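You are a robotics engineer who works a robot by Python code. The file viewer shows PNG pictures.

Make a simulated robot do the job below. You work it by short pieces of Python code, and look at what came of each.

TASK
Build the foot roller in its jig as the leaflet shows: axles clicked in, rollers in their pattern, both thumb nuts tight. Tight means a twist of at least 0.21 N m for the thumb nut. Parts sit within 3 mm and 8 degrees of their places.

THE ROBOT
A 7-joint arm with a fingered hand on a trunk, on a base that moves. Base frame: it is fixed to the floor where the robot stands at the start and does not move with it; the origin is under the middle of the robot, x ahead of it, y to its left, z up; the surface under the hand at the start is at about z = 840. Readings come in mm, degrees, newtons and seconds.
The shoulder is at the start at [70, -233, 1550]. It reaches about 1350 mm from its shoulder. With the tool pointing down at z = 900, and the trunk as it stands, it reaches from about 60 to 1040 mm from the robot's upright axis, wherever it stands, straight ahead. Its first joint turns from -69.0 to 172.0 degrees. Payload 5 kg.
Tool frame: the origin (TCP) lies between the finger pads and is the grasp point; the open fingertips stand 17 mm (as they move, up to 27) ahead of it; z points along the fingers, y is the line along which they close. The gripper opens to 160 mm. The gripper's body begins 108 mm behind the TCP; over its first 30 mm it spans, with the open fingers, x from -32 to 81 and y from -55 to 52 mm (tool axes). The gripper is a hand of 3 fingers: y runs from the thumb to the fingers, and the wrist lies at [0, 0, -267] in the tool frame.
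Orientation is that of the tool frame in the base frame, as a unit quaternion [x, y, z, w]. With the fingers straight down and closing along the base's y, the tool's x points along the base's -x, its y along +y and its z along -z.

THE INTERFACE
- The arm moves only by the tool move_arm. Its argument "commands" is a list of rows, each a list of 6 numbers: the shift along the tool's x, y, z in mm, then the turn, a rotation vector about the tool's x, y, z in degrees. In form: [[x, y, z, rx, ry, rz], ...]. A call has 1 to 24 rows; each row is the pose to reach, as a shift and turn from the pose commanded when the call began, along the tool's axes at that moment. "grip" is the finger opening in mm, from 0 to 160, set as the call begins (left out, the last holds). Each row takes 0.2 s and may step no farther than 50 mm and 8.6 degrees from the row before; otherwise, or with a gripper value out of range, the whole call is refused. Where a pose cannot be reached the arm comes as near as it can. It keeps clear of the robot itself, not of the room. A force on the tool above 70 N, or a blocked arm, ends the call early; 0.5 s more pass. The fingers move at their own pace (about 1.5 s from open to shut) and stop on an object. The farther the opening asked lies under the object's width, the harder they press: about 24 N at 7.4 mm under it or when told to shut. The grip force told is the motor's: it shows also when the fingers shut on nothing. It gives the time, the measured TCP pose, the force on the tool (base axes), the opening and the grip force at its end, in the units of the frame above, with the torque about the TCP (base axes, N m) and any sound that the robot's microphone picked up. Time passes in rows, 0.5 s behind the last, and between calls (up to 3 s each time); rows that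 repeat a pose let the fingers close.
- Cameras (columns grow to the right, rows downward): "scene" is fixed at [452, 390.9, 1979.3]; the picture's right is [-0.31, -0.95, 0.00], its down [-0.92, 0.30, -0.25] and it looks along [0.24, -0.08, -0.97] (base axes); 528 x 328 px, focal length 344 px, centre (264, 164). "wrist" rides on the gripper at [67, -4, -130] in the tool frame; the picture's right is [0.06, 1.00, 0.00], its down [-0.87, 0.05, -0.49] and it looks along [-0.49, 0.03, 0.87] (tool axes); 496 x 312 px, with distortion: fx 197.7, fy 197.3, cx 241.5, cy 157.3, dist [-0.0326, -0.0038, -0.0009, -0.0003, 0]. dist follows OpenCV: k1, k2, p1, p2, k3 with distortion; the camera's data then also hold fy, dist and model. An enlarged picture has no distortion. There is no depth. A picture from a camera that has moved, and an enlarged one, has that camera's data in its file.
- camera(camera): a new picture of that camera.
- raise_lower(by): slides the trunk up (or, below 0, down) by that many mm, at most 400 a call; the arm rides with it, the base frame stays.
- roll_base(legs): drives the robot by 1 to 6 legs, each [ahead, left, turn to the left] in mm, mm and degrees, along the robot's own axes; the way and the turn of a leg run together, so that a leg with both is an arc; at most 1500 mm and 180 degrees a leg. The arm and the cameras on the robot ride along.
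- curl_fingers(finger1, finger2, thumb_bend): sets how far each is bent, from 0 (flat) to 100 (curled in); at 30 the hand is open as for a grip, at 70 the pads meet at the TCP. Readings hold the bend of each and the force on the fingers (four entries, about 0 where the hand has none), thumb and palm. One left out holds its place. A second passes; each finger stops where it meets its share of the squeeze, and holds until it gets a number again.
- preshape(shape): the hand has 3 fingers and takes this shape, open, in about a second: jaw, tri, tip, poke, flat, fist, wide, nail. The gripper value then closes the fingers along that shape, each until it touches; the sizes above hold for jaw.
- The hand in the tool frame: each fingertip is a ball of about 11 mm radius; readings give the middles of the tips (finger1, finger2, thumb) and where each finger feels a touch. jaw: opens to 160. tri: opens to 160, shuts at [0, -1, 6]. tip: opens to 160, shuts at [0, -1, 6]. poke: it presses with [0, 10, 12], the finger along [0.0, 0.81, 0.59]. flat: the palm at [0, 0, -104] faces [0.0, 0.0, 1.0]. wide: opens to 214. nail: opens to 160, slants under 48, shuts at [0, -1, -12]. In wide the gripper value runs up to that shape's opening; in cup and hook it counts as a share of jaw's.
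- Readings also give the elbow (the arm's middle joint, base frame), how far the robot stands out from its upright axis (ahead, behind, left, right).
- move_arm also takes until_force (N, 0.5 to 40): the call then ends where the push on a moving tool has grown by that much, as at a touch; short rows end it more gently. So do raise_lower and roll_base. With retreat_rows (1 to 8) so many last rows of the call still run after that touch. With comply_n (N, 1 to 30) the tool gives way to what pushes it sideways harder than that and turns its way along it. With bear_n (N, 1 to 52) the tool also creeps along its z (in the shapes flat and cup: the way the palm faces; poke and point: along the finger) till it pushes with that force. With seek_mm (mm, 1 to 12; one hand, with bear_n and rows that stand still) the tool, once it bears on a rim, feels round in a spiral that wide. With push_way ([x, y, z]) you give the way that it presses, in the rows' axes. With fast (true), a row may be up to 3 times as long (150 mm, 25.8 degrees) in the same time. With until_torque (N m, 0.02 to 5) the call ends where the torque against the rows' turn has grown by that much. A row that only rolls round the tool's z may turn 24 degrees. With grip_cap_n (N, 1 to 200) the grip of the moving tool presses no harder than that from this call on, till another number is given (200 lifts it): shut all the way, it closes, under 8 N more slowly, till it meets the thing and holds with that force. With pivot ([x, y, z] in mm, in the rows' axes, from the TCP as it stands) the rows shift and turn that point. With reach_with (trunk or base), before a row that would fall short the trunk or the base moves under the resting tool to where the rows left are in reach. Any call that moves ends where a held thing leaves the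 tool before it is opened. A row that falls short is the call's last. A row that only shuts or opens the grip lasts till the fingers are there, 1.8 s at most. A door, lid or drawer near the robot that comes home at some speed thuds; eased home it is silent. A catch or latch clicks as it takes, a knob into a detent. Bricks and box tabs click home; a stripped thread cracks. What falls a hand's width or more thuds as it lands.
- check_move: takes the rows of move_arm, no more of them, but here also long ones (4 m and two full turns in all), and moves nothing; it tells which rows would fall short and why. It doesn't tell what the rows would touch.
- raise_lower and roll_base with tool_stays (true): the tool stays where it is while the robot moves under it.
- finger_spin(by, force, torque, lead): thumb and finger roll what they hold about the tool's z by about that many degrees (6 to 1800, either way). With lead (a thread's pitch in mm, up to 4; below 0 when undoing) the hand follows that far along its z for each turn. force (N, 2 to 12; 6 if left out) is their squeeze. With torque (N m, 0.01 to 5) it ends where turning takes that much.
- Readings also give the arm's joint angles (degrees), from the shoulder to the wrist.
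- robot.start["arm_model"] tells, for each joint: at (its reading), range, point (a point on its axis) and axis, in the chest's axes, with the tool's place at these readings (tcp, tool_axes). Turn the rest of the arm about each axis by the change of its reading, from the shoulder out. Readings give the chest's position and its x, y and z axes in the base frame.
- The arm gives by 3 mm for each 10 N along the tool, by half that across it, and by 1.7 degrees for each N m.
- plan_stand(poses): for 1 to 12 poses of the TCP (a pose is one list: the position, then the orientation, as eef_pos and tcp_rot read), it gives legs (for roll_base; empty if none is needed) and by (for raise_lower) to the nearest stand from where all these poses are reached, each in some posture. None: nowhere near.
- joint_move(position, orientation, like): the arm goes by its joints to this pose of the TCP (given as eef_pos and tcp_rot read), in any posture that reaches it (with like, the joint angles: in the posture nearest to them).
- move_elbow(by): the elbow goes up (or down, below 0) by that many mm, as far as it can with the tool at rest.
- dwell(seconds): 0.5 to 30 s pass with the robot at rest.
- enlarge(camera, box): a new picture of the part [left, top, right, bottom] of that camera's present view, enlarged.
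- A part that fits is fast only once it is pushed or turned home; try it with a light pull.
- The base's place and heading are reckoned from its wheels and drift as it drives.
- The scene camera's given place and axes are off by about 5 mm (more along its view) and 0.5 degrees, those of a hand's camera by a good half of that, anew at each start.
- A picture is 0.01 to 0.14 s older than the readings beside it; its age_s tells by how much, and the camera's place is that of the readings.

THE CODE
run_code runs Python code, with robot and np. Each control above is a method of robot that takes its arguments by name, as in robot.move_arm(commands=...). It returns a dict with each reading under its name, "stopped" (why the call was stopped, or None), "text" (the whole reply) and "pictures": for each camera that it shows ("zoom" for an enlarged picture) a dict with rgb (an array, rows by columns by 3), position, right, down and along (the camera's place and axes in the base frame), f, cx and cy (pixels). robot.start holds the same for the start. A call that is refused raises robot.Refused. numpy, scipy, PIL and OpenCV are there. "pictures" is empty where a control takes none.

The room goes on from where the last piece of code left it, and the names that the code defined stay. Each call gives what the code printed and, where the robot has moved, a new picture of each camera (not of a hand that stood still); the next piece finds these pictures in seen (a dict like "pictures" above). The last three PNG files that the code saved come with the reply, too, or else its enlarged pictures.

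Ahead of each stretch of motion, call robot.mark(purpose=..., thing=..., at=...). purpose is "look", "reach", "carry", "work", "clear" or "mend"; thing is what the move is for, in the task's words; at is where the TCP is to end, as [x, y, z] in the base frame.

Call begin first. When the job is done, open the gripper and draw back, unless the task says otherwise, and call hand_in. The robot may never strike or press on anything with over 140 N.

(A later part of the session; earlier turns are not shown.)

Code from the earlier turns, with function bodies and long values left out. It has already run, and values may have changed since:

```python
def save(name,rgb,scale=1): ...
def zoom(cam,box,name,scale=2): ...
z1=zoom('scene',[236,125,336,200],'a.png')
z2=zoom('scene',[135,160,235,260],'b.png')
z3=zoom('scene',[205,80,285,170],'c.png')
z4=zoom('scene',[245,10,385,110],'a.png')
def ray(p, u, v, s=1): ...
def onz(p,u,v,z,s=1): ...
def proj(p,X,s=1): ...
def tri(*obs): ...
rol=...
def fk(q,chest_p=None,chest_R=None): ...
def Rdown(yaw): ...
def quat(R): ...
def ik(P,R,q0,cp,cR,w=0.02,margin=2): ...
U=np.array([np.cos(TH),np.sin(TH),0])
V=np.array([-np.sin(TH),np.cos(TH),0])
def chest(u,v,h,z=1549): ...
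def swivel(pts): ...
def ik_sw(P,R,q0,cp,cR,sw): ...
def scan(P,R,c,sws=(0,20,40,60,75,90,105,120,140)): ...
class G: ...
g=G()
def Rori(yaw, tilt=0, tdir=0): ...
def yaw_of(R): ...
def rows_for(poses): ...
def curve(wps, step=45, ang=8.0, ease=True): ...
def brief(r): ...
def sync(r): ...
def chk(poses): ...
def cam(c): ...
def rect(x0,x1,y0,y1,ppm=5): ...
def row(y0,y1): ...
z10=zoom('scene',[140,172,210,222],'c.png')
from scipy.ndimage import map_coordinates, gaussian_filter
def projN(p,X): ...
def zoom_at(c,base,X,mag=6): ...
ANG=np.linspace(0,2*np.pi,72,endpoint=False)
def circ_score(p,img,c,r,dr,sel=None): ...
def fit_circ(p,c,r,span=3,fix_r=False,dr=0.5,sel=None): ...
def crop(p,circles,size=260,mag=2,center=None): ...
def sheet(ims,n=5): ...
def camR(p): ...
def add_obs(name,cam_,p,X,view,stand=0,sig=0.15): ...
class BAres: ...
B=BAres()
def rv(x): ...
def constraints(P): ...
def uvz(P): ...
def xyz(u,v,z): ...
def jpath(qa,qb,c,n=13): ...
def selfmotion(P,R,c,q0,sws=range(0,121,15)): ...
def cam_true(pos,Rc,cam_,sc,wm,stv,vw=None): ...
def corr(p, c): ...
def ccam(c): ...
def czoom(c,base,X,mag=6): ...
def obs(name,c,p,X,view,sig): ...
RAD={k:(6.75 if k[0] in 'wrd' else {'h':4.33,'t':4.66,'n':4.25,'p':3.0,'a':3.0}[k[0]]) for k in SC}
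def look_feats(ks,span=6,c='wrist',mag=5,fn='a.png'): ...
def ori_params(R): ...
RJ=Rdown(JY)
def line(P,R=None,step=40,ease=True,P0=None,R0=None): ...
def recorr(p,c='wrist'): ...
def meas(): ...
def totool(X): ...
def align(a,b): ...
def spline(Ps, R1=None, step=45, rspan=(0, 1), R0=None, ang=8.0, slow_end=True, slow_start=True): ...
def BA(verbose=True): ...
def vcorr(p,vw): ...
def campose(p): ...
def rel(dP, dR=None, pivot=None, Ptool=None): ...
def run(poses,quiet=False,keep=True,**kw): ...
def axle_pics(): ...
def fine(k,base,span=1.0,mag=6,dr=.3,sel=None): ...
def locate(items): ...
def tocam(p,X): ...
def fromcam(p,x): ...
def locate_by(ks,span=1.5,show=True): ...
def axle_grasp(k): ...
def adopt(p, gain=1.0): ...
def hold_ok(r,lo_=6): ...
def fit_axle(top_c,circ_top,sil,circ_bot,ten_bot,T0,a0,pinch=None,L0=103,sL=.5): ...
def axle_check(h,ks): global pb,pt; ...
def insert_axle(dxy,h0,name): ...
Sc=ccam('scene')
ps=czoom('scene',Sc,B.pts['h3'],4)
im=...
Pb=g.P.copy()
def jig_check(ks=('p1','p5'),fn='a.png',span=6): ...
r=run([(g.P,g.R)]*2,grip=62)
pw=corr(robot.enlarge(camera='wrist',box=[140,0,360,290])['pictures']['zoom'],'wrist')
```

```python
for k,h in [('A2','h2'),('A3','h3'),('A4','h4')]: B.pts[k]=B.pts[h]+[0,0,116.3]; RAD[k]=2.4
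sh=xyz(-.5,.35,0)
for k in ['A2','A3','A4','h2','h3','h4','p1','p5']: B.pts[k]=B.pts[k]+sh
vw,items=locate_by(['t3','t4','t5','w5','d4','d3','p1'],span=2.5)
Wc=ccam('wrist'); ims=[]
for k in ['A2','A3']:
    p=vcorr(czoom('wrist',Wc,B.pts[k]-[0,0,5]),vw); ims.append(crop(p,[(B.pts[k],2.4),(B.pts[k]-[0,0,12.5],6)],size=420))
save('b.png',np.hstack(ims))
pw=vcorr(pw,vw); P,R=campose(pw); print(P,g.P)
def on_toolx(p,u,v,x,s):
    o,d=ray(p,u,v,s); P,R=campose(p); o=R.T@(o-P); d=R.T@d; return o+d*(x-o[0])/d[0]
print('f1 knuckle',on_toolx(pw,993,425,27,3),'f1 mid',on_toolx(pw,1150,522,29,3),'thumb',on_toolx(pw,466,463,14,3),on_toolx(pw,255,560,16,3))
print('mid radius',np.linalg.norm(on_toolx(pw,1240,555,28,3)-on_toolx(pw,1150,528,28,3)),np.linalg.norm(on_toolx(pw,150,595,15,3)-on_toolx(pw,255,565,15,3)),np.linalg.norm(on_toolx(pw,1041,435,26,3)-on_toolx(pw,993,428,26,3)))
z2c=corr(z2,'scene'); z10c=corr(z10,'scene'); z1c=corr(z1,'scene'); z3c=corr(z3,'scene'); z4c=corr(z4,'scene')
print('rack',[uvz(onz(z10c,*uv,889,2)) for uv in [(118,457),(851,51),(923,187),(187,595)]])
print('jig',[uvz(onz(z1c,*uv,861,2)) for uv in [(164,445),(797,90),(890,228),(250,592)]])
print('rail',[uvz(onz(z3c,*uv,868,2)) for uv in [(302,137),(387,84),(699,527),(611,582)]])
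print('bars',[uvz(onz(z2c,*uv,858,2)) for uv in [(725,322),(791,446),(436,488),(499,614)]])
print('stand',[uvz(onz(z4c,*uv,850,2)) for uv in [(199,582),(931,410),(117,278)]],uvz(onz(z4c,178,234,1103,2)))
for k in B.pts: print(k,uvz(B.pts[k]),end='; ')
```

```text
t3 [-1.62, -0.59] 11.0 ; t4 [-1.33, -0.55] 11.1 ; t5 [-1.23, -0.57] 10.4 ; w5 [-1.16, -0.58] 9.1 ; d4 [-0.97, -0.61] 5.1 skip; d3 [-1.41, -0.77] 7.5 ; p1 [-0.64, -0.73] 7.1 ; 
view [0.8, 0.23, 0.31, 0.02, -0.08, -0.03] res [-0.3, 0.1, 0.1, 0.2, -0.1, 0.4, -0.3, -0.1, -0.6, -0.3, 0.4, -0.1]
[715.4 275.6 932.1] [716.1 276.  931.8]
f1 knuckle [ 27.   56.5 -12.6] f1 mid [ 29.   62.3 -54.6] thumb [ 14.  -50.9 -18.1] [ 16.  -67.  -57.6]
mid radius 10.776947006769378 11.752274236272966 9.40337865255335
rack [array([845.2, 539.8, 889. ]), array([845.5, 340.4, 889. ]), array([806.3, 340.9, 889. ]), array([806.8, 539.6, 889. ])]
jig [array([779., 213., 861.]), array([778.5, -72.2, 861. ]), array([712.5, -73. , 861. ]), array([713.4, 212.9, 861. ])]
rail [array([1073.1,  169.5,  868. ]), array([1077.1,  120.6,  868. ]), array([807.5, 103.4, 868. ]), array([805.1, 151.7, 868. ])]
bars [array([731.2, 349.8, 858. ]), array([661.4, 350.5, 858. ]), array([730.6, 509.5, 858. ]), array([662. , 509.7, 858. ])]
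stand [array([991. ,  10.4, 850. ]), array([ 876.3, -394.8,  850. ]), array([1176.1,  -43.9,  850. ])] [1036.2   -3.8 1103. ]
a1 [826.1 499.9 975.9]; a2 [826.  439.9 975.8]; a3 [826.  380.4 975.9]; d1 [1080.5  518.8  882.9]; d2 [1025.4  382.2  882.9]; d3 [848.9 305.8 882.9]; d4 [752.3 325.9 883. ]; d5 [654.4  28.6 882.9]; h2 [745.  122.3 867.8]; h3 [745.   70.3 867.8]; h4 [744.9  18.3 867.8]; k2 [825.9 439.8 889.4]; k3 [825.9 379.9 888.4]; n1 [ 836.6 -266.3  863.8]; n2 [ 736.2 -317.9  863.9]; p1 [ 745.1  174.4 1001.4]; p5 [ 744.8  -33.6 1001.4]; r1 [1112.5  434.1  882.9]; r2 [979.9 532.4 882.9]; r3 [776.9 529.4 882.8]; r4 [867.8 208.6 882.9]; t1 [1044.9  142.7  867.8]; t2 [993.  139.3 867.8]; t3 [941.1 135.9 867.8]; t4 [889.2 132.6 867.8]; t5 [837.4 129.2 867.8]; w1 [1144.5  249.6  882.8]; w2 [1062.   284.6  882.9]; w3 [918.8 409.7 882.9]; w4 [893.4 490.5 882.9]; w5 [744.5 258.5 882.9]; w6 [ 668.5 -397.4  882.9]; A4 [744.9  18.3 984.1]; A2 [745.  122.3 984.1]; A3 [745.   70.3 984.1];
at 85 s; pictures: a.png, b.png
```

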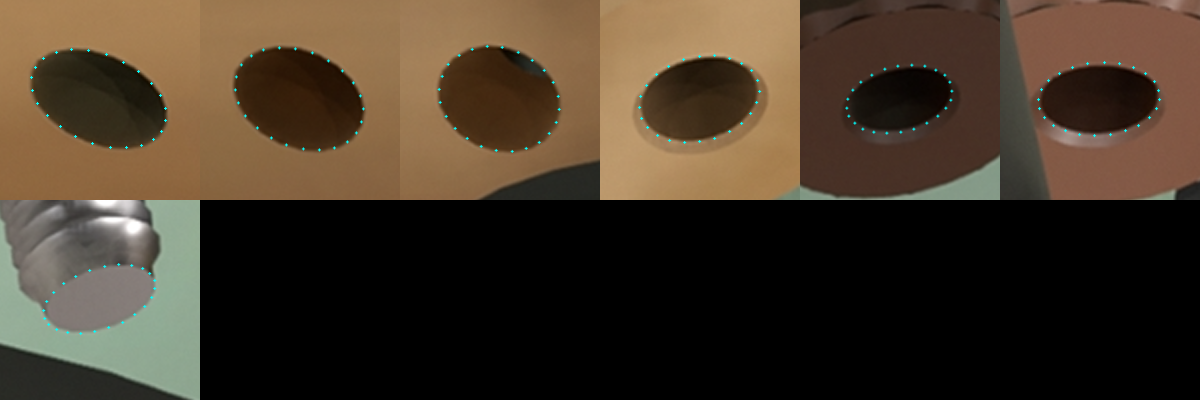

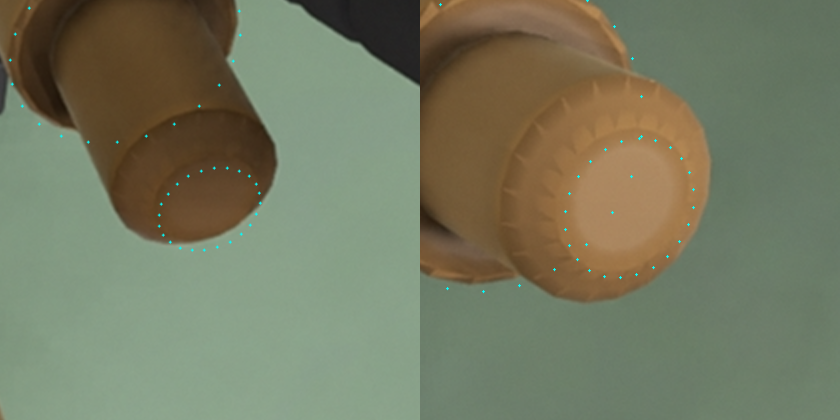

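```python
for k in ['A2','A3','A4']: B.pts[k][2]=983.6
ZM=848.6; HR=34.6
def hand_spheres(gap):
    yf=gap/2+10.5; S=[]
    def cap(a,b,ra,rb,n=4):
        for t in np.linspace(0,1,n): S.append(np.r_[np.array(a)*(1-t)+np.array(b)*t,ra*(1-t)+rb*t])
    ym=52+0.25*yf
    for x in (15,-15):
        cap((x,yf,6),(x,yf+15,-12.5),9,12.5); cap((x,yf+15,-12.5),(x,max(ym,yf+5),-55),12.5,14); cap((x,max(ym,yf+5),-55),(x,40,-108),14,14)
    cap((0,-yf-1.5,5),(0,-yf-12,-17),10.5,14); cap((0,-yf-12,-17),(0,-max(ym+4,yf+5),-57),14,15); cap((0,-max(ym+4,yf+5),-57),(0,-40,-108),15,15)
    for x in (-15,0,15):
        for y in (-36,-18,0,18,36): S.append([x,y,-123,19]); S.append([x,y*.8,-150,20])
    cap((0,0,-180),(0,0,-267),42,55); cap((0,0,-267),(0,0,-370),55,58)
    cap((67,-4,-132),(35,-2,-175),19,12); S.append([-48,0,-140,19])
    return np.array(S,float)
ontable={k:uvz(B.pts[k]) for k in rol}
PEG={1:'p1',2:'A2',3:'A3',4:'A4',5:'p5'}; stack={i:0 for i in PEG}; rail_on_table=[True]
def sd_box(Q,c,h,ang=0):
    q=Q-np.array(c); ca,sa=np.cos(np.radians(ang)),np.sin(np.radians(ang)); q=np.c_[q[:,0]*ca+q[:,1]*sa,-q[:,0]*sa+q[:,1]*ca,q[:,2]]
    d=np.abs(q)-np.array(h); return np.linalg.norm(np.maximum(d,0),axis=1)+np.minimum(d.max(1),0)
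def sd_cyl(Q,c,r,ztop):
    d=np.c_[np.linalg.norm(Q[:,:2]-c[:2],axis=1)-r,Q[:,2]-ztop]; return np.linalg.norm(np.maximum(d,0),axis=1)+np.minimum(d.max(1),0)
def clearance(P,R,gap,skip=(),extra=None,table=None):
    S=hand_spheres(gap)
    if extra is not None: S=np.vstack([S,extra])
    X=S[:,:3]@R.T+P; Q=np.c_[X@U,X@V,X[:,2]]; rr=S[:,3]; D={}
    for k,c in (ontable if table is None else table).items():
        if k not in skip: D[k]=sd_cyl(Q,c,21.5,883.6)
    D['rack']=sd_box(Q,(826,440,868),(20,100,21)); D['jig']=sd_box(Q,(745.5,70,854),(33,143,8)); D['base']=sd_box(Q,(745,70,858),(25,135,10))
    if rail_on_table[0] and 'rail' not in skip: D['rail']=sd_box(Q,(941,136,858),(135,25,10),3.7)
    D['bar']=np.minimum(sd_box(Q,(696,350,853),(35,5,6)),sd_box(Q,(696,510,853),(35,5,6)))
    for i,k in PEG.items():
        if ('peg%d'%i) in skip: continue
        c=uvz(B.pts[k]); D['peg%d'%i]=sd_cyl(Q,c,6,c[2])
        if stack[i]: D['stack%d'%i]=sd_cyl(Q,c,21.5,867.8+HR*stack[i])
    D['stand']=sd_box(Q,(1026,-219,975),(100,215,130),-15.8)
    D['far']=1210-Q[:,0]; D['left']=680-Q[:,1]; D['right']=Q[:,1]+508
    best=min(((d-rr).min(),k) for k,d in D.items()); return round(float(best[0]),1),best[1]
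def grasp_clear(k,yaw,gap=60,tilt=0,td=12,table=None):
    R=Rori(yaw,tilt,td); c=np.r_[B.pts[k][:2],ZM+21]; P=c-R@np.array([0,0,5.5])
    return min(clearance(P+[0,0,dz],R,gap,skip=(k,),table=table) for dz in (0,20,50))
for k in rol:
    print(k,' '.join('%d:%.0f'%(y,grasp_clear(k,y)[0]) for y in range(12,193,15)),grasp_clear(k,102))
```

```text
w1 12:-2 27:0 42:5 57:-0 72:-7 87:-13 102:-16 117:-13 132:-7 147:-4 162:-14 177:-19 192:-20 (-15.6, 'far')
w2 12:14 27:15 42:14 57:11 72:4 87:5 102:12 117:24 132:37 147:50 162:47 177:34 192:24 (12.1, 'w1')
w3 12:-5 27:-2 42:-5 57:-2 72:5 87:3 102:5 117:3 132:5 147:10 162:20 177:15 192:4 (4.7, 'rack')
w4 12:4 27:-0 42:-6 57:-14 72:-15 87:-17 102:-14 117:-17 132:-15 147:-14 162:-6 177:1 192:-5 (-14.4, 'rack')
w5 12:-14 27:-14 42:-7 57:6 72:14 87:-1 102:-6 117:5 132:5 147:0 162:-4 177:-12 192:-12 (-6.2, 'peg1')
w6 12:30 27:32 42:38 57:41 72:32 87:26 102:25 117:28 132:36 147:42 162:35 177:33 192:34 (24.6, 'right')
r1 12:0 27:2 42:0 57:2 72:11 87:19 102:15 117:10 132:14 147:10 162:14 177:13 192:11 (14.8, 'd2')
r2 12:52 27:59 42:46 57:33 72:22 87:16 102:7 117:6 132:8 147:5 162:12 177:24 192:39 (7.4, 'w4')
r3 12:15 27:2 42:-10 57:-17 72:-22 87:-23 102:-22 117:-11 132:-0 147:3 162:8 177:16 192:2 (-22.2, 'rack')
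r4 12:-0 27:0 42:3 57:9 72:17 87:27 102:30 117:19 132:10 147:3 162:-1 177:-2 192:-1 (30.0, 'jig')
d1 12:11 27:5 42:6 57:14 72:11 87:12 102:11 117:12 132:20 147:32 162:21 177:8 192:0 (11.4, 'r2')
d2 12:24 27:18 42:19 57:23 72:19 87:23 102:19 117:18 132:15 147:18 162:27 177:20 192:14 (18.9, 'w3')
d3 12:-21 27:-19 42:-19 57:-19 72:-15 87:-4 102:8 117:10 132:20 147:22 162:13 177:3 192:-10 (7.9, 'd4')
d4 12:-12 27:-6 42:1 57:1 72:2 87:1 102:0 117:-10 132:-5 147:-6 162:-14 177:-14 192:-14 (0.4, 'rack')
d5 12:30 27:35 42:27 57:18 72:12 87:6 102:6 117:9 132:13 147:18 162:19 177:11 192:13 (5.5, 'peg4')
at 85 s; pictures: none, as the robot has not moved
```

```python
for k in rol: RAD[k]=6.55
GH={'w':25.8,'d':22.0,'r':17.3}; CY=2.2; TZ=5.5
def roller_spheres(k):
    h=GH[k[0]]; return np.array([[0,CY,TZ+h-17.3,25.]])
def path_clear(pth,gap,skip=(),extra=None,dense=2):
    out=[]; prev=(g.P,g.R)
    for P_,R_ in pth:
        for t in np.linspace(0,1,dense+1)[1:]:
            out.append(clearance(prev[0]*(1-t)+P_*t,R_,gap,skip,extra)+(uvz(prev[0]*(1-t)+P_*t).round().tolist(),))
        prev=(P_,R_)
    return min(out)
def grasp_pose(k,yaw,tilt=0,td=12):
    R=Rori(yaw,tilt,td); return np.r_[B.pts[k][:2],ZM+GH[k[0]]]-R@np.array([0,CY,TZ]),R
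def reach_path(k,yaw,ztop,tilt=0,td=12,via=()):
    gp,R=grasp_pose(k,yaw,tilt,td); up=np.r_[g.P[:2],max(ztop,g.P[2]+5)]
    d=gp-up; d[2]=0; L=np.linalg.norm(d); e=d/L
    pts=[g.P,up-[0,0,8],up+e*min(50,L*.35)+[0,0,10]]+list(via)
    if L>220 and not len(via): pts.append(np.r_[(gp-e*70)[:2],gp[2]+105])
    pts+=[gp+[0,0,55],gp]
    L1=up[2]-g.P[2]; tot=L1+L+(up[2]-gp[2])*.8
    return spline(pts,R,rspan=(L1/tot,1-50/tot)),gp,R
def do_reach(k,yaw,ztop,name,gap=56,tilt=0,td=12,via=(),go=True,minc=3):
    pth,gp,R=reach_path(k,yaw,ztop,tilt,td,via)
    c=path_clear(pth,gap,skip=(k,'stack%d'%g.peg) if getattr(g,'peg',0) else (k,)); print('rows',len(pth),'clear',c)
    r=chk(pth); assert 'every row' in r['text'] and c[0]>minc
    if not go: return
    robot.mark(purpose='reach',thing=name,at=gp.round().tolist())
    r=run(pth,grip=gap); assert not r['stopped']; g.peg=0
    return r
g.peg=0
do_reach('w5',72,1030,'wooden roller',go=False)
```

```text
rows 10 clear (13.4, 'peg1', [746.0, 257.0, 880.0])
every row is in reach
fingertips at the last pose, as now bent (base frame): [[633.0, 404.0, 873.0], [642.0, 433.0, 874.0], [718.0, 392.0, 876.0]]
at 85 s; pictures: scene, wrist
```

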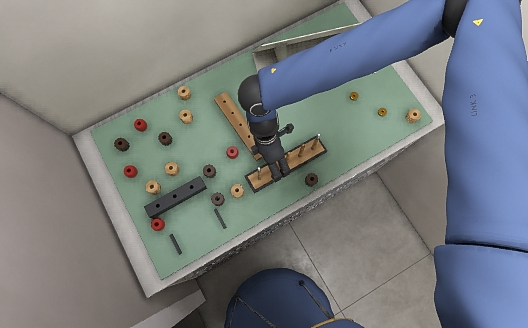

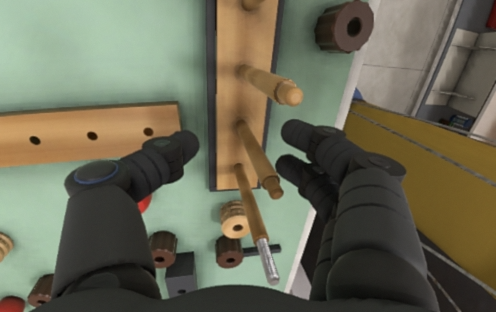

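```python
g.R=rv([.12,-.15,-.32])@g.R; g.P=g.P+[-1.0,-.4,.2]
do_reach('w5',72,1030,'wooden roller for the left post')
def roller_fit(p,P,R,k,ztool,span=3):
    # hole centre in the tool frame; circle plane normal to the base z
    c0=P+R@np.array([0,CY,0]); c0[2]=ztool
    return fit_circ(p,c0,6.55,span=span,dr=.3,fix_r=True)
def hand_pic():
    return corr(robot.enlarge(camera='wrist',box=[170,100,320,194])['pictures']['zoom'],'wrist')
p=hand_pic(); P,R=campose(p); c_,r_,s=roller_fit(p,P,R,'w5',882.9); print(P,g.P,'roller in tool',R.T@(c_-P),s)
save('a.png',crop(p,[(c_,6.55)],size=600))
```

```text
rows 10 clear (13.4, 'peg1', [746.0, 257.0, 880.0])
every row is in reach
fingertips at the last pose, as now bent (base frame): [[633.0, 404.0, 873.0], [642.0, 433.0, 874.0], [718.0, 393.0, 875.0]]
t 87.5 pos [674.9, 404.7, 880.0] yaw 72.2 zaxis [-0.002, -0.004, -1.0] F [-0.5, -0.2, 0.0] T [0.0, -0.01, -0.01] gap 56.7 gf 0.0 stopped None
   q [80.1, 32.3, -120.0, 113.8, -60.3, -21.5, 18.2] elbow v -113 z 1450 ff [0.0, 0.0, 0.0, 0.0, 0.0, 0.0] tips [[15.1, 37.7, 6.3], [-14.9, 39.2, 6.5], [-0.1, -40.2, 3.8]]
    {"joints allow a turn about the tool's z of": [160.0, -190.0]}
   err [-2.4 -1.1  0.1] [-0.23, 0.12, 0.18]
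[677.2 406.  880.7] [677.3 405.8 879.9] roller in tool [ 0.1  2.2 -2.2] 8.330779594624387
at 87 s; pictures: scene, wrist, a.png
```

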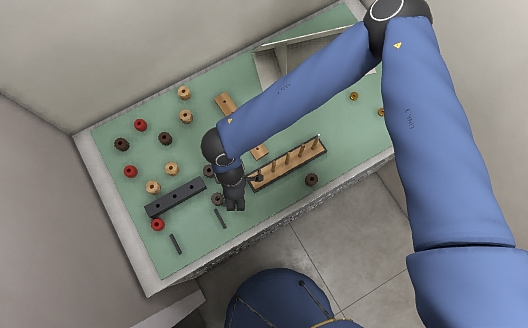

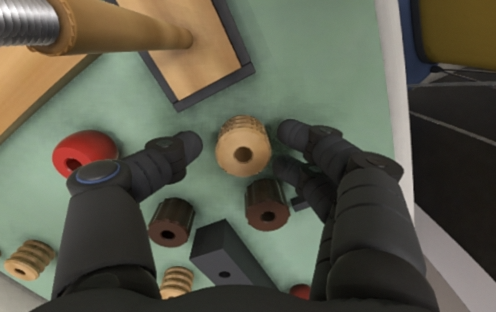

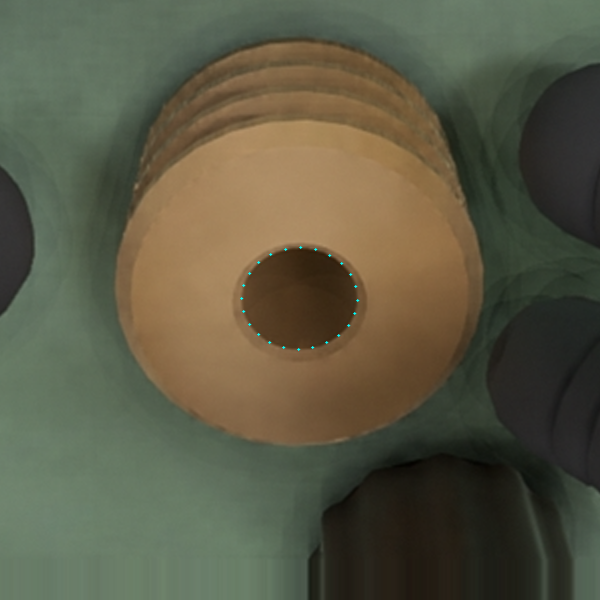

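```python
def do_grip(cap=10):
    r=run([(g.P,g.R)],grip=0,grip_cap_n=cap); print('touch',r.get('touch'))
    assert hold_ok(r,3) and 25<r['finger_gap']<46
    return r
def hover_pose(k,i,R=None,above=4):
    R=RJ if R is None else R
    c=B.pts[PEG[i]]+[0,0,above+GH[k[0]]]; return c-R@np.array([0,CY,TZ]),R
def carry_path(k,i,via=(),R=None,lift=45):
    hv,R=hover_pose(k,i,R); top=max(hv[2]+20,1006+GH[k[0]]+TZ+12)
    d=hv-g.P; d[2]=0; L=np.linalg.norm(d); e=d/L
    pts=[g.P,g.P+[0,0,lift]]+list(via)
    if not len(via):
        if L>200: pts.append(np.r_[(g.P+e*(L-150)*.6)[:2],g.P[2]+lift+(top-g.P[2]-lift)*.65])
        pts.append(np.r_[(hv-e*min(75,L*.8))[:2],top-3 if L>140 else top-12])
    pts+=[np.r_[(hv-e*min(20,L*.25))[:2],top+4],hv+[0,0,14],hv]
    tot=np.linalg.norm(np.diff(np.array(pts),axis=0),axis=1).sum()
    return spline(pts,R,rspan=(lift/tot,1-40/tot)),hv
def do_carry(k,i,name,via=(),R=None,minc=1.5,go=True,lift=45):
    pth,hv=carry_path(k,i,via,R,lift)
    c=path_clear(pth[:-2],36,skip=(k,),extra=roller_spheres(k)); print('rows',len(pth),'clear',c)
    r=chk(pth); assert 'every row' in r['text'] and c[0]>minc
    if not go: return pth
    robot.mark(purpose='carry',thing=name,at=np.r_[hv[:2],867.8+HR*stack[i]+GH[k[0]]+TZ].round().tolist())
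    r=run(pth); assert not r['stopped'] and hold_ok(r,3); ontable.pop(k,None); return r
do_grip()
p=hand_pic(); P,R=campose(p); c_,r_,s=roller_fit(p,P,R,'w5',882.9); print(P,g.P,'roller in tool',R.T@(c_-P),s); im0=crop(p,[(c_,6.55)],size=500)
do_carry('w5',1,'wooden roller onto the left post')
vw,items=locate_by(['t1','t2','t3','t4','t5','r4','d3','d4','w2','d2','w3','d5'],span=2.5)
p=vcorr(hand_pic(),vw); P,R=campose(p); c_,r_,s=roller_fit(p,P,R,'w5',P[2]+2.6); print(P,g.P,'roller in tool',R.T@(c_-P),s,'off peg',c_-B.pts['p1'])
save('b.png',np.hstack([im0,crop(p,[(c_,6.55),(c_,21.3),(c_-[0,0,32],21.3)],size=500)]))
```

```text
t 89.0 pos [675.4, 405.2, 880.1] yaw 72.3 zaxis [-0.0, -0.003, -1.0] F [0.1, -0.1, 0.5] T [0.01, 0.03, 0.01] gap 33.3 gf 7.3 stopped None
   q [80.1, 32.4, -120.0, 113.8, -60.3, -21.5, 18.0] elbow v -113 z 1450 ff [2.1, 0.9, 0.0, 0.1, 2.9, 0.0] tips [[15.4, 23.7, 6.1], [-15.4, 27.4, 6.0], [0.2, -28.7, 5.2]]
    {'mean force': [-0.04, 0.05, -0.05], 'touch': [[9.5, 17.6, 5.2], [-9.8, 19.1, 6.2], [-0.4, -19.1, 5.0]], "joints allow a turn about the tool's z of": [160.0, -190.0]}
   err [-1.9 -0.6  0.2] [-0.16, 0.03, 0.27]
touch [[9.5, 17.6, 5.2], [-9.8, 19.1, 6.2], [-0.4, -19.1, 5.0]]
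Traceback (most recent call last):
  File "code74", line 26, in <module>
    do_grip()
    ~~~~~~~^^
  File "code74", line 4, in do_grip
    assert hold_ok(r,3) and 25<r['finger_gap']<46
           ^^^^^^^^^^^^^^^^^^^^^^^^^^^^^^^^^^^^^^
AssertionError
at 89 s; pictures: scene, wrist
```

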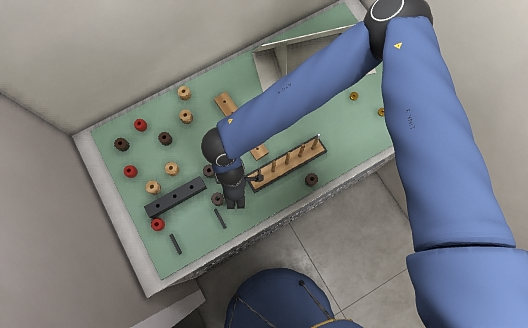

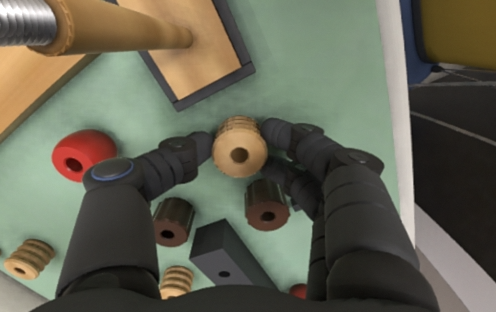

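```python
def do_grip(cap=14):
    r=run([(g.P,g.R)],grip=0,grip_cap_n=cap); print('touch',r.get('touch'))
    assert hold_ok(r,1.5) and 25<r['finger_gap']<46
    return r
p=hand_pic(); P,R=campose(p); c_,r_,s=roller_fit(p,P,R,'w5',882.9); print(P,g.P,'roller in tool',R.T@(c_-P),s); im0=crop(p,[(c_,6.55)],size=500)
CY=0.3
r=do_carry('w5',1,'wooden roller onto the left post')
vw,items=locate_by(['t1','t2','t3','t4','t5','r4','d3','d4','w2','d2','w3','d5'],span=2.5)
p=vcorr(hand_pic(),vw); P,R=campose(p); c_,r_,s=roller_fit(p,P,R,'w5',P[2]+2.6); print(P,g.P,'roller in tool',R.T@(c_-P),s,'off peg',c_-B.pts['p1'])
save('b.png',np.hstack([im0,crop(p,[(c_,6.55),(c_,21.3),(c_-[0,0,32],21.3)],size=500)]))
```

```text
[677.7 406.5 880.7] [677.3 405.8 879.9] roller in tool [-0.8 -0.5 -2.2] 8.765013665413997
rows 8 clear (16.6, 'd4', [746.0, 257.0, 890.0])
every row is in reach
fingertips at the last pose, as now bent (base frame): [[673.0, 305.0, 1031.0], [663.0, 334.0, 1031.0], [721.0, 331.0, 1032.0]]
t 91.8 pos [692.6, 324.6, 1037.2] yaw 102.2 zaxis [0.002, -0.001, -1.0] F [0.0, 0.2, -0.5] T [-0.04, 0.03, 0.01] gap 33.0 gf 10.4 stopped None
   q [95.1, 43.7, -119.5, 126.8, -66.8, -12.5, -10.2] elbow v -204 z 1573 ff [4.8, 3.8, 0.0, 0.1, 8.5, 0.0] tips [[15.4, 23.7, 6.1], [-15.4, 26.4, 6.0], [-0.8, -28.1, 4.1]]
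    {'touch': [[10.1, 17.4, 5.8], [-10.0, 19.3, 4.5], [0.4, -19.3, 4.2]], "joints allow a turn about the tool's z of": [180.0, -160.0]}
   err [-0.8  0.3  0.5] [-0.07, -0.09, 0.24]
t1 [0.25, 0.38] 10.8 ; t2 [0.26, 0.33] 10.7 ; t3 [0.24, 0.27] 10.3 ; t4 [0.32, 0.16] 11.8 ; t5 [0.16, 0.03] 12.3 ; r4 [-0.27, 0.07] 6.4 ; d3 [0.35, -1.08] 1.8 skip; d4 [-0.02, 0.14] 5.5 ; w2 [0.23, 0.51] 8.5 ; d2 [3.82, -3.04] 1.6 skip; w3 [-5.16, -2.33] 2.5 skip; 
view [0.01, -0.02, -0.16, -0.0, 0.02, -0.04] res [-0.1, -0.2, 0.1, -0.2, 0.2, -0.2, 0.6, 0.2, 0.1, 0.4, -1.3, 0.0, 0.2, -0.0, 0.1, -0.1]
[ 693.7  325.2 1036.9] [ 693.4  324.3 1036.7] roller in tool [-1.2  0.4 -2.6] 7.067431624545041 off peg [-0.1  2.  38.1]
at 92 s; pictures: scene, wrist, a.png, b.png
```

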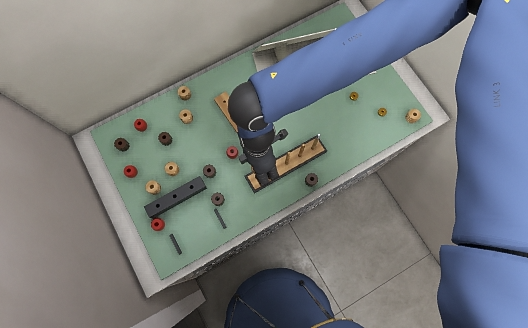

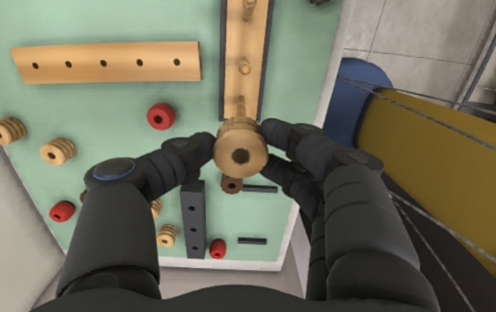

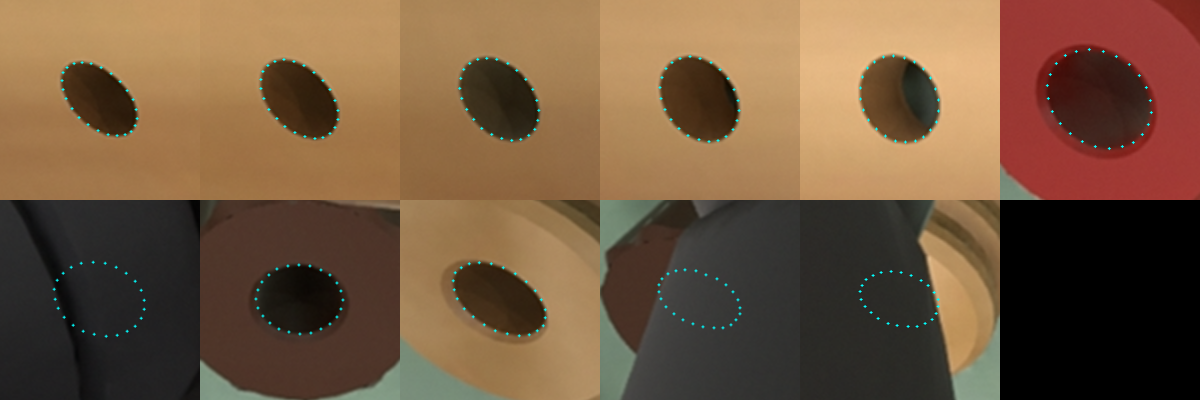

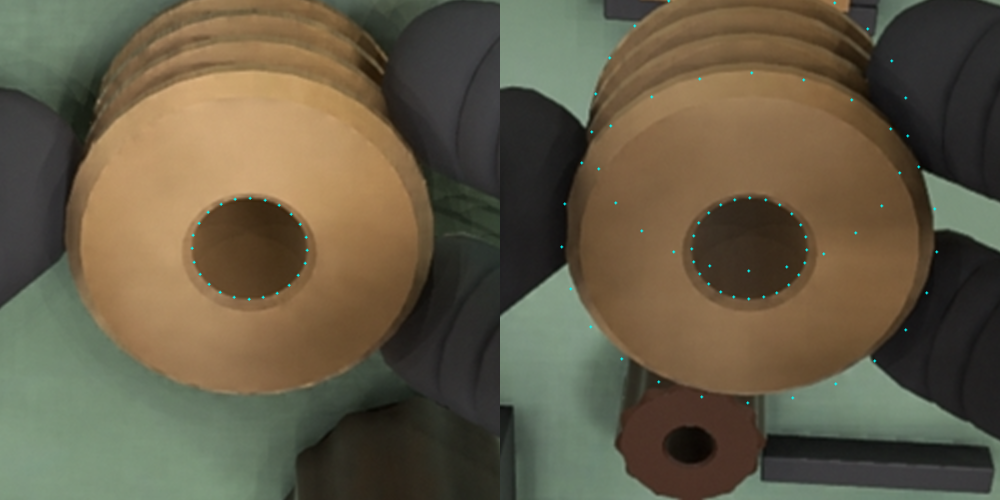

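```python
def do_thread(k,i,off,ztrue,hb=None,gapz=1.5):
    # off: roller minus peg (xy); ztrue: true TCP height now
    hb=GH[k[0]]+TZ if hb is None else hb
    zend=867.8+HR*stack[i]+hb+gapz; dz=ztrue-zend; Pa=g.P-[off[0],off[1],0]
    ds=[1.0,4]+list(np.linspace(4,dz,int(np.ceil((dz-4)/10))+1)[1:])
    r=run([(Pa-[0,0,d],g.R) for d in ds],until_force=7)
    if r['stopped']: print('STOP after',ztrue-r['eef_pos'][2],'of',dz)
    return r
r=do_thread('w5',1,(c_-B.pts['p1'])[:2],P[2])
p=hand_pic(); save('b.png',p['rgb'],2)
```

```text
t 98.0 pos [692.4, 321.5, 900.8] yaw 102.2 zaxis [0.002, -0.001, -1.0] F [0.6, 1.0, -0.2] T [0.02, -0.01, -0.02] gap 33.0 gf 9.8 stopped None
   q [83.8, 41.2, -123.0, 117.2, -58.1, -20.7, -18.2] elbow v -190 z 1481 ff [5.2, 4.0, 0.0, 0.0, 8.6, 0.0] tips [[15.4, 23.7, 6.1], [-14.9, 26.3, 4.0], [-0.8, -28.1, 4.1]]
    {'touch': [[10.8, 17.8, 5.8], [-9.7, 19.5, 4.0], [-0.8, -19.5, 4.0]], "joints allow a turn about the tool's z of": [190.0, -160.0]}
   err [-1.1 -0.8  0.4] [-0.07, -0.09, 0.24]
at 98 s; pictures: scene, wrist, b.png
```

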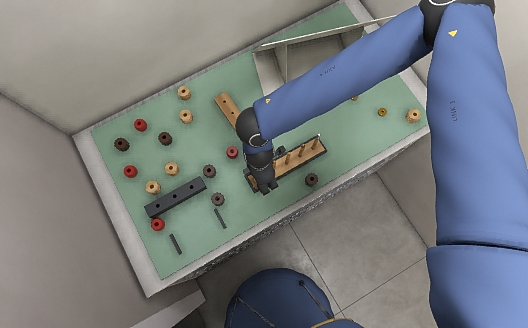

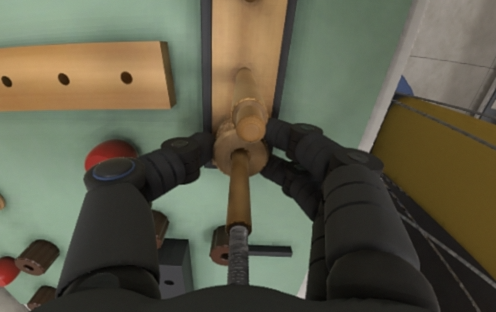

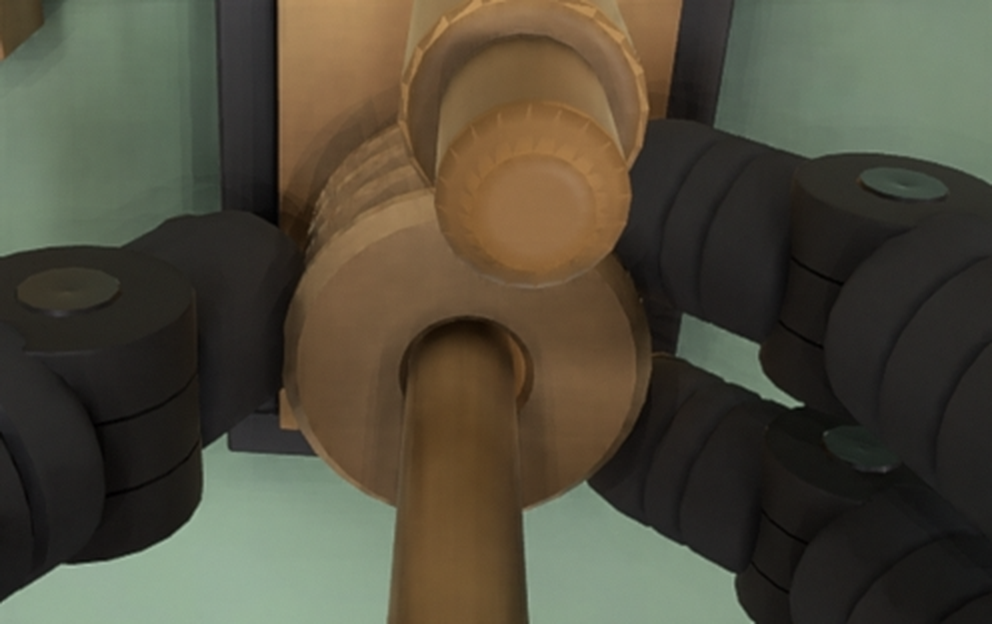

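```python
def landmarks():
    return (['t1','t2','t3','t4','t5'] if rail_on_table[0] else [])+[k for k in ontable]
def locate_auto(span=2.2,nmax=9,extra=()):
    Wc=ccam('wrist'); items=[]; P,R=campose(Wc); S=hand_spheres(g.last['finger_gap']); S=np.vstack([S[S[:,2]>-100],[[0,0,12,26]]]); SX=S[:,:3]@R.T+P
    c=[]
    for k in list(extra)+landmarks():
        X=B.pts[k]; d=X-Wc['position']; L=np.linalg.norm(d); d=d/L
        if d@Wc['along']<0.3: continue
        uv=proj(Wc,X)
        if not(10<uv[0]<486 and 8<uv[1]<280): continue
        if (np.linalg.norm(np.cross(SX-Wc['position'],d),axis=1)-S[:,3]).min()<2: continue
        c.append((L*(1.6 if k[0]=='d' else 1),k))
    for L,k in sorted(c)[:nmax]:
        p,c_,s=fine(k,Wc,span=span,mag=5)
        if s>5.8: items.append((p,c_,k,.15 if k[0] in 'tp' else .3))
    print([it[2] for it in items],end=' ')
    return locate(items) if items else np.zeros(6)
def do_reach(k,yaw,ztop,name,gap=56,tilt=0,td=12,via=(),go=True,minc=3):
    pth,gp,R=reach_path(k,yaw,ztop,tilt,td,via)
    c=path_clear(pth,gap,skip=(k,'stack%d'%g.peg,'peg%d'%g.peg)); c2=path_clear(pth[4:],gap,skip=(k,)) if False else min(clearance(P_,R_,gap,(k,)) for P_,R_ in pth[3:]); print('rows',len(pth),'clear',c,c2)
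    r=robot.check_move(commands=rows_for(pth[:24])); assert 'every row' in r['text'] and min(c[0],c2[0])>minc, r['text']
    if not go: return
    robot.mark(purpose='clear',thing='roller on its axle',at=g.P.round().tolist())
    r=run([(g.P,g.R)],grip=gap,quiet=True)
    robot.mark(purpose='reach',thing=name,at=gp.round().tolist())
    r=run(pth); assert not r['stopped']; g.peg=0
    return r
def fetch(k,yaw,i,name,where,ztop,gap=56,tilt=0,td=12,via=(),via2=(),Rp=None,lift=45):
    do_reach(k,yaw,ztop,name,gap,tilt,td,via)
    p=hand_pic(); P,R=campose(p); c_,r_,s=roller_fit(p,P,R,k,882.9,span=4); t=R.T@(c_-P); print('  before grip: tool',P,g.P,'roller in tool',t,round(s,1))
    g.ims=[crop(p,[(c_,6.55)],size=400,mag=1.6)]; g.ztop=882.9-(P[2]*.5+g.P[2]*.5)
    if not(s>4.5 and np.linalg.norm((c_-B.pts[k])[:2])<4): save('b.png',g.ims[0]); raise RuntimeError('check roller')
    do_grip()
    do_carry(k,i,name+' onto '+where,via2,Rp,lift=lift)
    measure_hover(k,i)
def measure_hover(k,i):
    vw=locate_auto(); p=vcorr(hand_pic(),vw); P,R=campose(p); c_,r_,s=roller_fit(p,P,R,k,P[2]+g.ztop,span=3.5)
    g.off=(c_-B.pts[PEG[i]])[:2]; g.zt=P[2]; g.hb=HR-.8-g.ztop; g.k=k; g.i=i
    print('  hover: tool',P,g.P,'roller in tool',R.T@(c_-P),round(s,1),'off peg',g.off,'hb %.1f'%g.hb)
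    save('b.png',np.hstack(g.ims+[crop(p,[(c_,6.55),(c_-[0,0,32],21.3 if k[0]!='r' else 16.5)],size=400,mag=1.3)]))
def thread():
    r=do_thread(g.k,g.i,g.off,g.zt,g.hb)
    assert not r['stopped']
    stack[g.i]+=1; g.peg=g.i; return r
def do_carry(k,i,name,via=(),R=None,minc=1.5,go=True,lift=45):
    pth,hv=carry_path(k,i,via,R,lift)
    c=path_clear(pth[:-2],36,skip=(k,),extra=roller_spheres(k)); print('rows',len(pth),'clear',c)
    r=robot.check_move(commands=rows_for(pth[:24])); assert 'every row' in r['text'] and c[0]>minc, r['text']
    if not go: return pth
    robot.mark(purpose='carry',thing=name,at=np.r_[hv[:2],867.8+HR*stack[i]+GH[k[0]]+TZ].round().tolist())
    r=run(pth); assert not r['stopped'] and hold_ok(r,3); ontable.pop(k,None); return r
def best_yaws(k,gap=56): print(k,' '.join('%d:%.0f'%(y,grasp_clear(k,y,gap)[0]) for y in range(-3,208,10)))
stack[1]=1; g.peg=1
best_yaws('d3'); best_yaws('d4')
fetch('d3',120,2,'dark roller','the second axle',1030)
```

```text
d3 -3:-11 7:-19 17:-19 27:-19 37:-15 47:-20 57:-19 67:-17 77:-13 87:-5 97:4 107:10 117:12 127:17 137:25 147:21 157:15 167:9 177:2 187:-6 197:-14 207:-20
d4 -3:13 7:8 17:4 27:2 37:1 47:1 57:1 67:2 77:1 87:1 97:1 107:-3 117:-8 127:-5 137:-1 147:4 157:11 167:19 177:24 187:19 197:13 207:8
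rows 11 clear (13.6, 'd4', [849.0, 306.0, 876.0]) (13.6, 'd4')
t 102.3 pos [767.2, 474.6, 876.0] yaw 120.3 zaxis [0.002, -0.001, -1.0] F [0.3, 0.1, 0.9] T [-0.01, -0.01, 0.02] gap 55.7 gf 0.0 stopped None
   q [83.2, 24.5, -121.0, 100.7, -57.8, -12.4, -33.5] elbow v -43 z 1469 ff [0.1, 0.0, 0.0, 0.1, 0.1, 0.1] tips [[15.4, 38.8, 7.6], [-14.7, 38.3, 6.2], [0.0, -39.5, 4.9]]
    {"joints allow a turn about the tool's z of": [210.0, -150.0]}
   err [-0.7  0.2 -0.1] [-0.06, -0.1, 0.25]
  before grip: tool [767.  474.9 876.6] [767.9 474.4 876.1] roller in tool [-0.   0.9 -6.3] 5.6
t 104.0 pos [767.2, 474.2, 876.0] yaw 120.3 zaxis [0.002, -0.001, -1.0] F [1.1, 0.2, -0.5] T [0.01, -0.01, 0.04] gap 33.2 gf 14.1 stopped None
   q [83.2, 24.6, -121.0, 100.8, -57.7, -12.5, -33.5] elbow v -44 z 1470 ff [5.8, 6.4, 0.0, 0.0, 11.7, 0.0] tips [[14.6, 26.6, 5.7], [-15.5, 27.7, 6.1], [0.1, -27.3, 4.1]]
    {'mean force': [-0.05, -0.08, 0.41], 'touch': [[10.5, 21.9, 4.9], [-11.7, 19.8, 6.0], [-0.7, -17.5, 4.6]], "joints allow a turn about the tool's z of": [210.0, -150.0]}
   err [-0.7 -0.2 -0.1] [-0.06, -0.1, 0.25]
touch [[10.5, 21.9, 4.9], [-11.7, 19.8, 6.0], [-0.7, -17.5, 4.6]]
rows 10 clear (9.3, 'rack', [849.0, 306.0, 886.0])
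t 106.5 pos [705.2, 274.8, 1014.6] yaw 102.2 zaxis [-0.002, -0.006, -1.0] F [-0.5, 0.4, -0.5] T [0.03, -0.04, 0.0] gap 32.9 gf 14.0 stopped None
   q [93.8, 49.2, -120.9, 125.2, -65.6, -13.9, -17.5] elbow v -244 z 1560 ff [6.3, 6.6, 0.0, 0.0, 12.2, 0.1] tips [[14.6, 26.6, 5.7], [-15.5, 27.7, 6.1], [0.1, -27.3, 4.1]]
    {'touch': [[10.7, 21.3, 4.9], [-11.6, 20.1, 6.7], [-0.4, -17.9, 4.2]], "joints allow a turn about the tool's z of": [190.0, -150.0]}
   err [ 1.1  1.4 -0.5] [-0.34, 0.13, 0.24]
['t5', 't4', 't3', 't2', 't1', 'w2', 'w4'] view [1.53, -0.41, 0.39, 0.04, -0.04, -0.14] res [-0.5, 0.1, 0.4, 0.2, -0.1, -0.3, 0.1, -0.2, 0.1, -0.1, -0.3, -0.0, -0.3, 0.3]
  hover: tool [ 706.6  274.6 1015.4] [ 704.1  273.4 1015.1] roller in tool [-1.4  2.5 -6.6] 5.2 off peg [0.1 2.1] hb 27.2
at 106 s; pictures: scene, wrist, b.png
```

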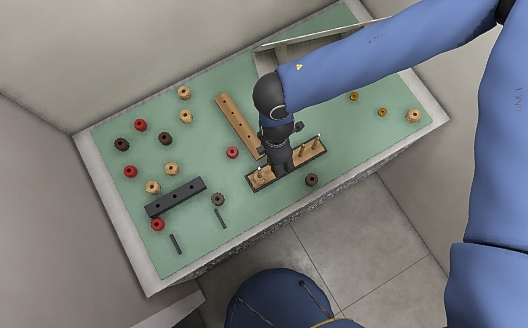

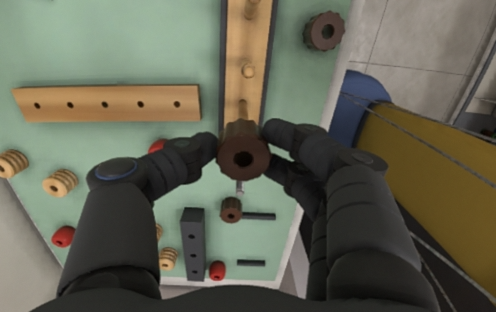

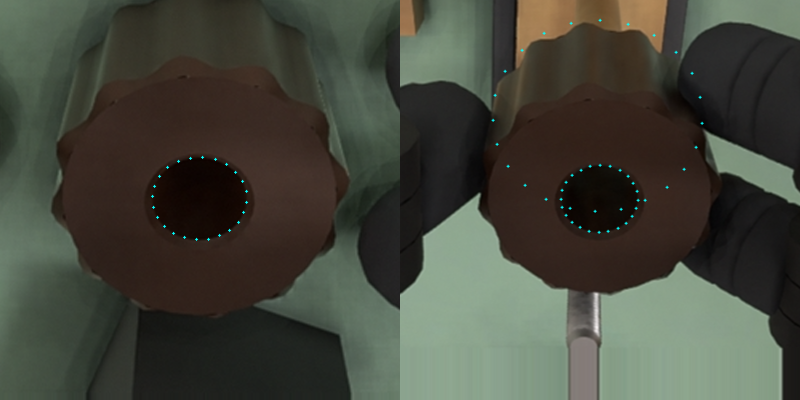

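```python
thread()
g.P=g.P+[.6,.4,0]; g.R=rv([-.12,0,.2])@g.R
CY=1.0
fetch('r4',102,3,'red roller','the middle axle',1030)
```

```text
t 108.3 pos [704.0, 272.3, 998.1] yaw 102.2 zaxis [-0.002, -0.006, -1.0] F [0.4, 0.1, -1.5] T [0.0, -0.04, 0.0] gap 32.5 gf 14.1 stopped stopped in row 5: the force on the tool changed by as much as was asked; the commanded pose now lies on the row's line, as far along as the tool got
   q [92.6, 49.0, -121.7, 124.2, -64.3, -15.1, -18.5] elbow v -244 z 1550 ff [5.6, 9.2, 0.0, 0.1, 11.6, 0.0] tips [[14.7, 23.6, 5.2], [-15.5, 27.7, 6.1], [-0.3, -26.3, 3.5]]
    {'touch': [[9.1, 18.0, 5.4], [-12.4, 21.8, 5.8], [-2.9, -17.5, 4.8]], "joints allow a turn about the tool's z of": [190.0, -150.0], 'stopped in row 5': "the force on the tool changed by as much as was asked; the commanded pose now lies on the row's line, as far along as the tool got"}
   err [ -0.    1.  101.9] [-0.34, 0.13, 0.24]
STOP after 17.346624070600342 of 118.90468669588392
Traceback (most recent call last):
  File "code78", line 2, in <module>
    thread()
    ~~~~~~^^
  File "code77", line 44, in thread
    assert not r['stopped']
           ^^^^^^^^^^^^^^^^
AssertionError
at 108 s; pictures: scene, wrist
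```

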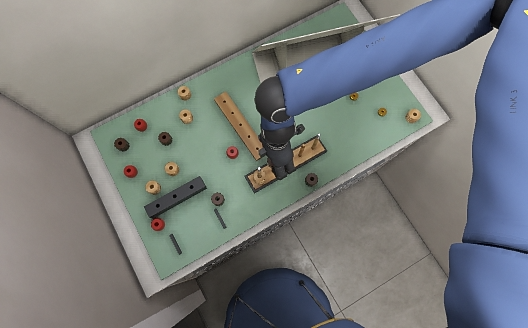

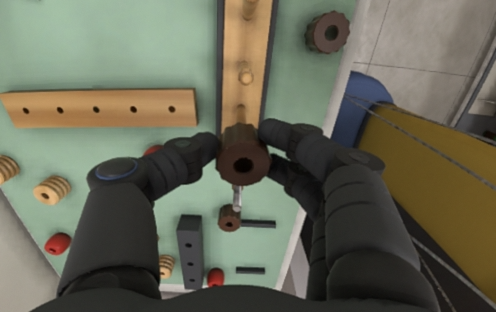

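```python
measure_hover('d3',2)
vw=locate_auto(); p=vcorr(hand_pic(),vw); im=np.clip((np.asarray(p['rgb'],float)/255)**.55*255,0,255); p2=dict(p); p2['rgb']=im
save('a.png',crop(p2,[(B.pts['A2'],2.4),(B.pts['A2']-[0,0,12.5],6),(B.pts['A3'],2.4)],size=700,mag=2.2,center=B.pts['A2']+[0,0,10]))
pp=vcorr(czoom('wrist',ccam('wrist'),B.pts['A3']),vw); save('c.png',crop(pp,[(B.pts['A3'],2.4),(B.pts['A3']-[0,0,12.5],6)],size=400))
jig_check(fn=None)
```

```text
['t5', 't4', 't3', 't2', 't1', 'w2'] view [0.2, 0.39, 0.59, 0.03, -0.04, -0.03] res [-0.2, 0.1, 0.4, 0.2, 0.1, -0.1, -0.1, -0.0, -0.2, -0.0, -0.1, -0.1]
  hover: tool [704.9 271.5 997.8] [704.  272.3 998.1] roller in tool [-6.6  2.8 -6.6] 5.4 off peg [-3.   4.1] hb 27.2
['t5', 't4', 't3', 't2', 't1', 'w2'] view [0.2, 0.39, 0.59, 0.03, -0.04, -0.03] res [-0.2, 0.1, 0.4, 0.2, 0.1, -0.1, -0.1, -0.0, -0.2, -0.0, -0.1, -0.1]
p1 [-0.03, -0.65, 0.0] 14.4
p5 [-0.05, -0.74, 0.0] 12.9
at 108 s; pictures: b.png, a.png, c.png
```

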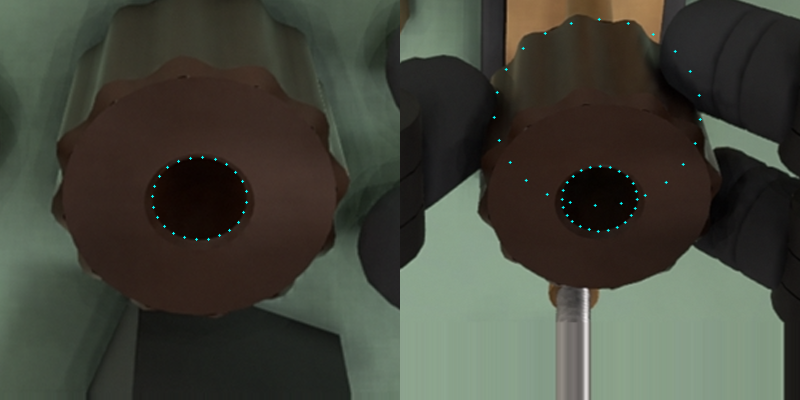

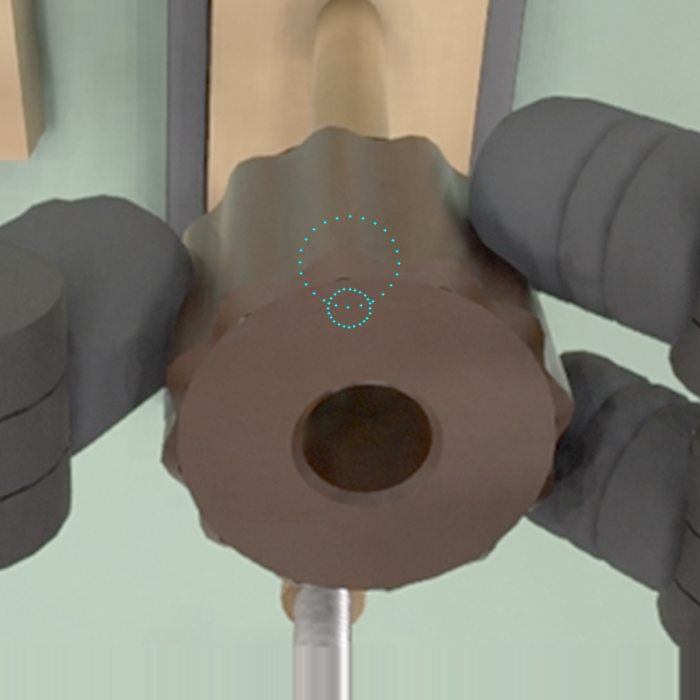

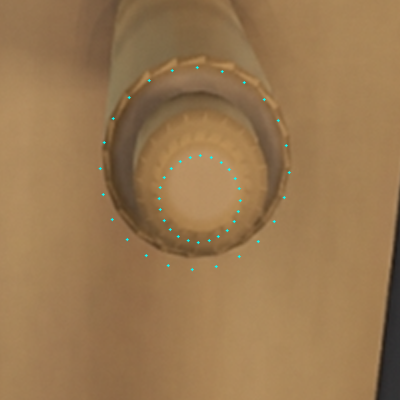

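```python
def ring(c,a,r):
    a=a/np.linalg.norm(a); e1=np.cross(a,[0,1.,0]); e1/=np.linalg.norm(e1); e2=np.cross(a,e1); return c+r*(np.outer(np.cos(ANG),e1)+np.outer(np.sin(ANG),e2))
def edge_pts(p,c,a,r,w=1.2,gam=.55):
    img=[gaussian_filter((np.asarray(p['rgb'],float)[...,k]/255)**gam*255,0.8) for k in range(3)]
    rs=np.linspace(r-w,r+w,41); prof=[]
    for rr in rs:
        uv=projN(p,ring(c,a,rr)); prof.append([map_coordinates(im_,[uv[:,1],uv[:,0]],order=1,mode='nearest') for im_ in img])
    prof=np.array(prof); gr=np.linalg.norm(prof[2:]-prof[:-2],axis=1); j=gr.argmax(0)
    return np.array([projN(p,ring(c,a,rs[jj+1])[n]) for n,jj in enumerate(j)]),gr.max(0)
pq=vcorr(corr(robot.enlarge(camera='wrist',box=[195,115,305,190])['pictures']['zoom'],'wrist'),vw)
im=np.clip((np.asarray(pq['rgb'],float)/255)**.5*255,0,255); im=(im-im.mean())*1.6+130; save('a.png',np.clip(im,0,255),2.5)
P,R=campose(pq); print(P)
```

```text
[704.9 271.5 997.8]
at 108 s; pictures: a.png
```

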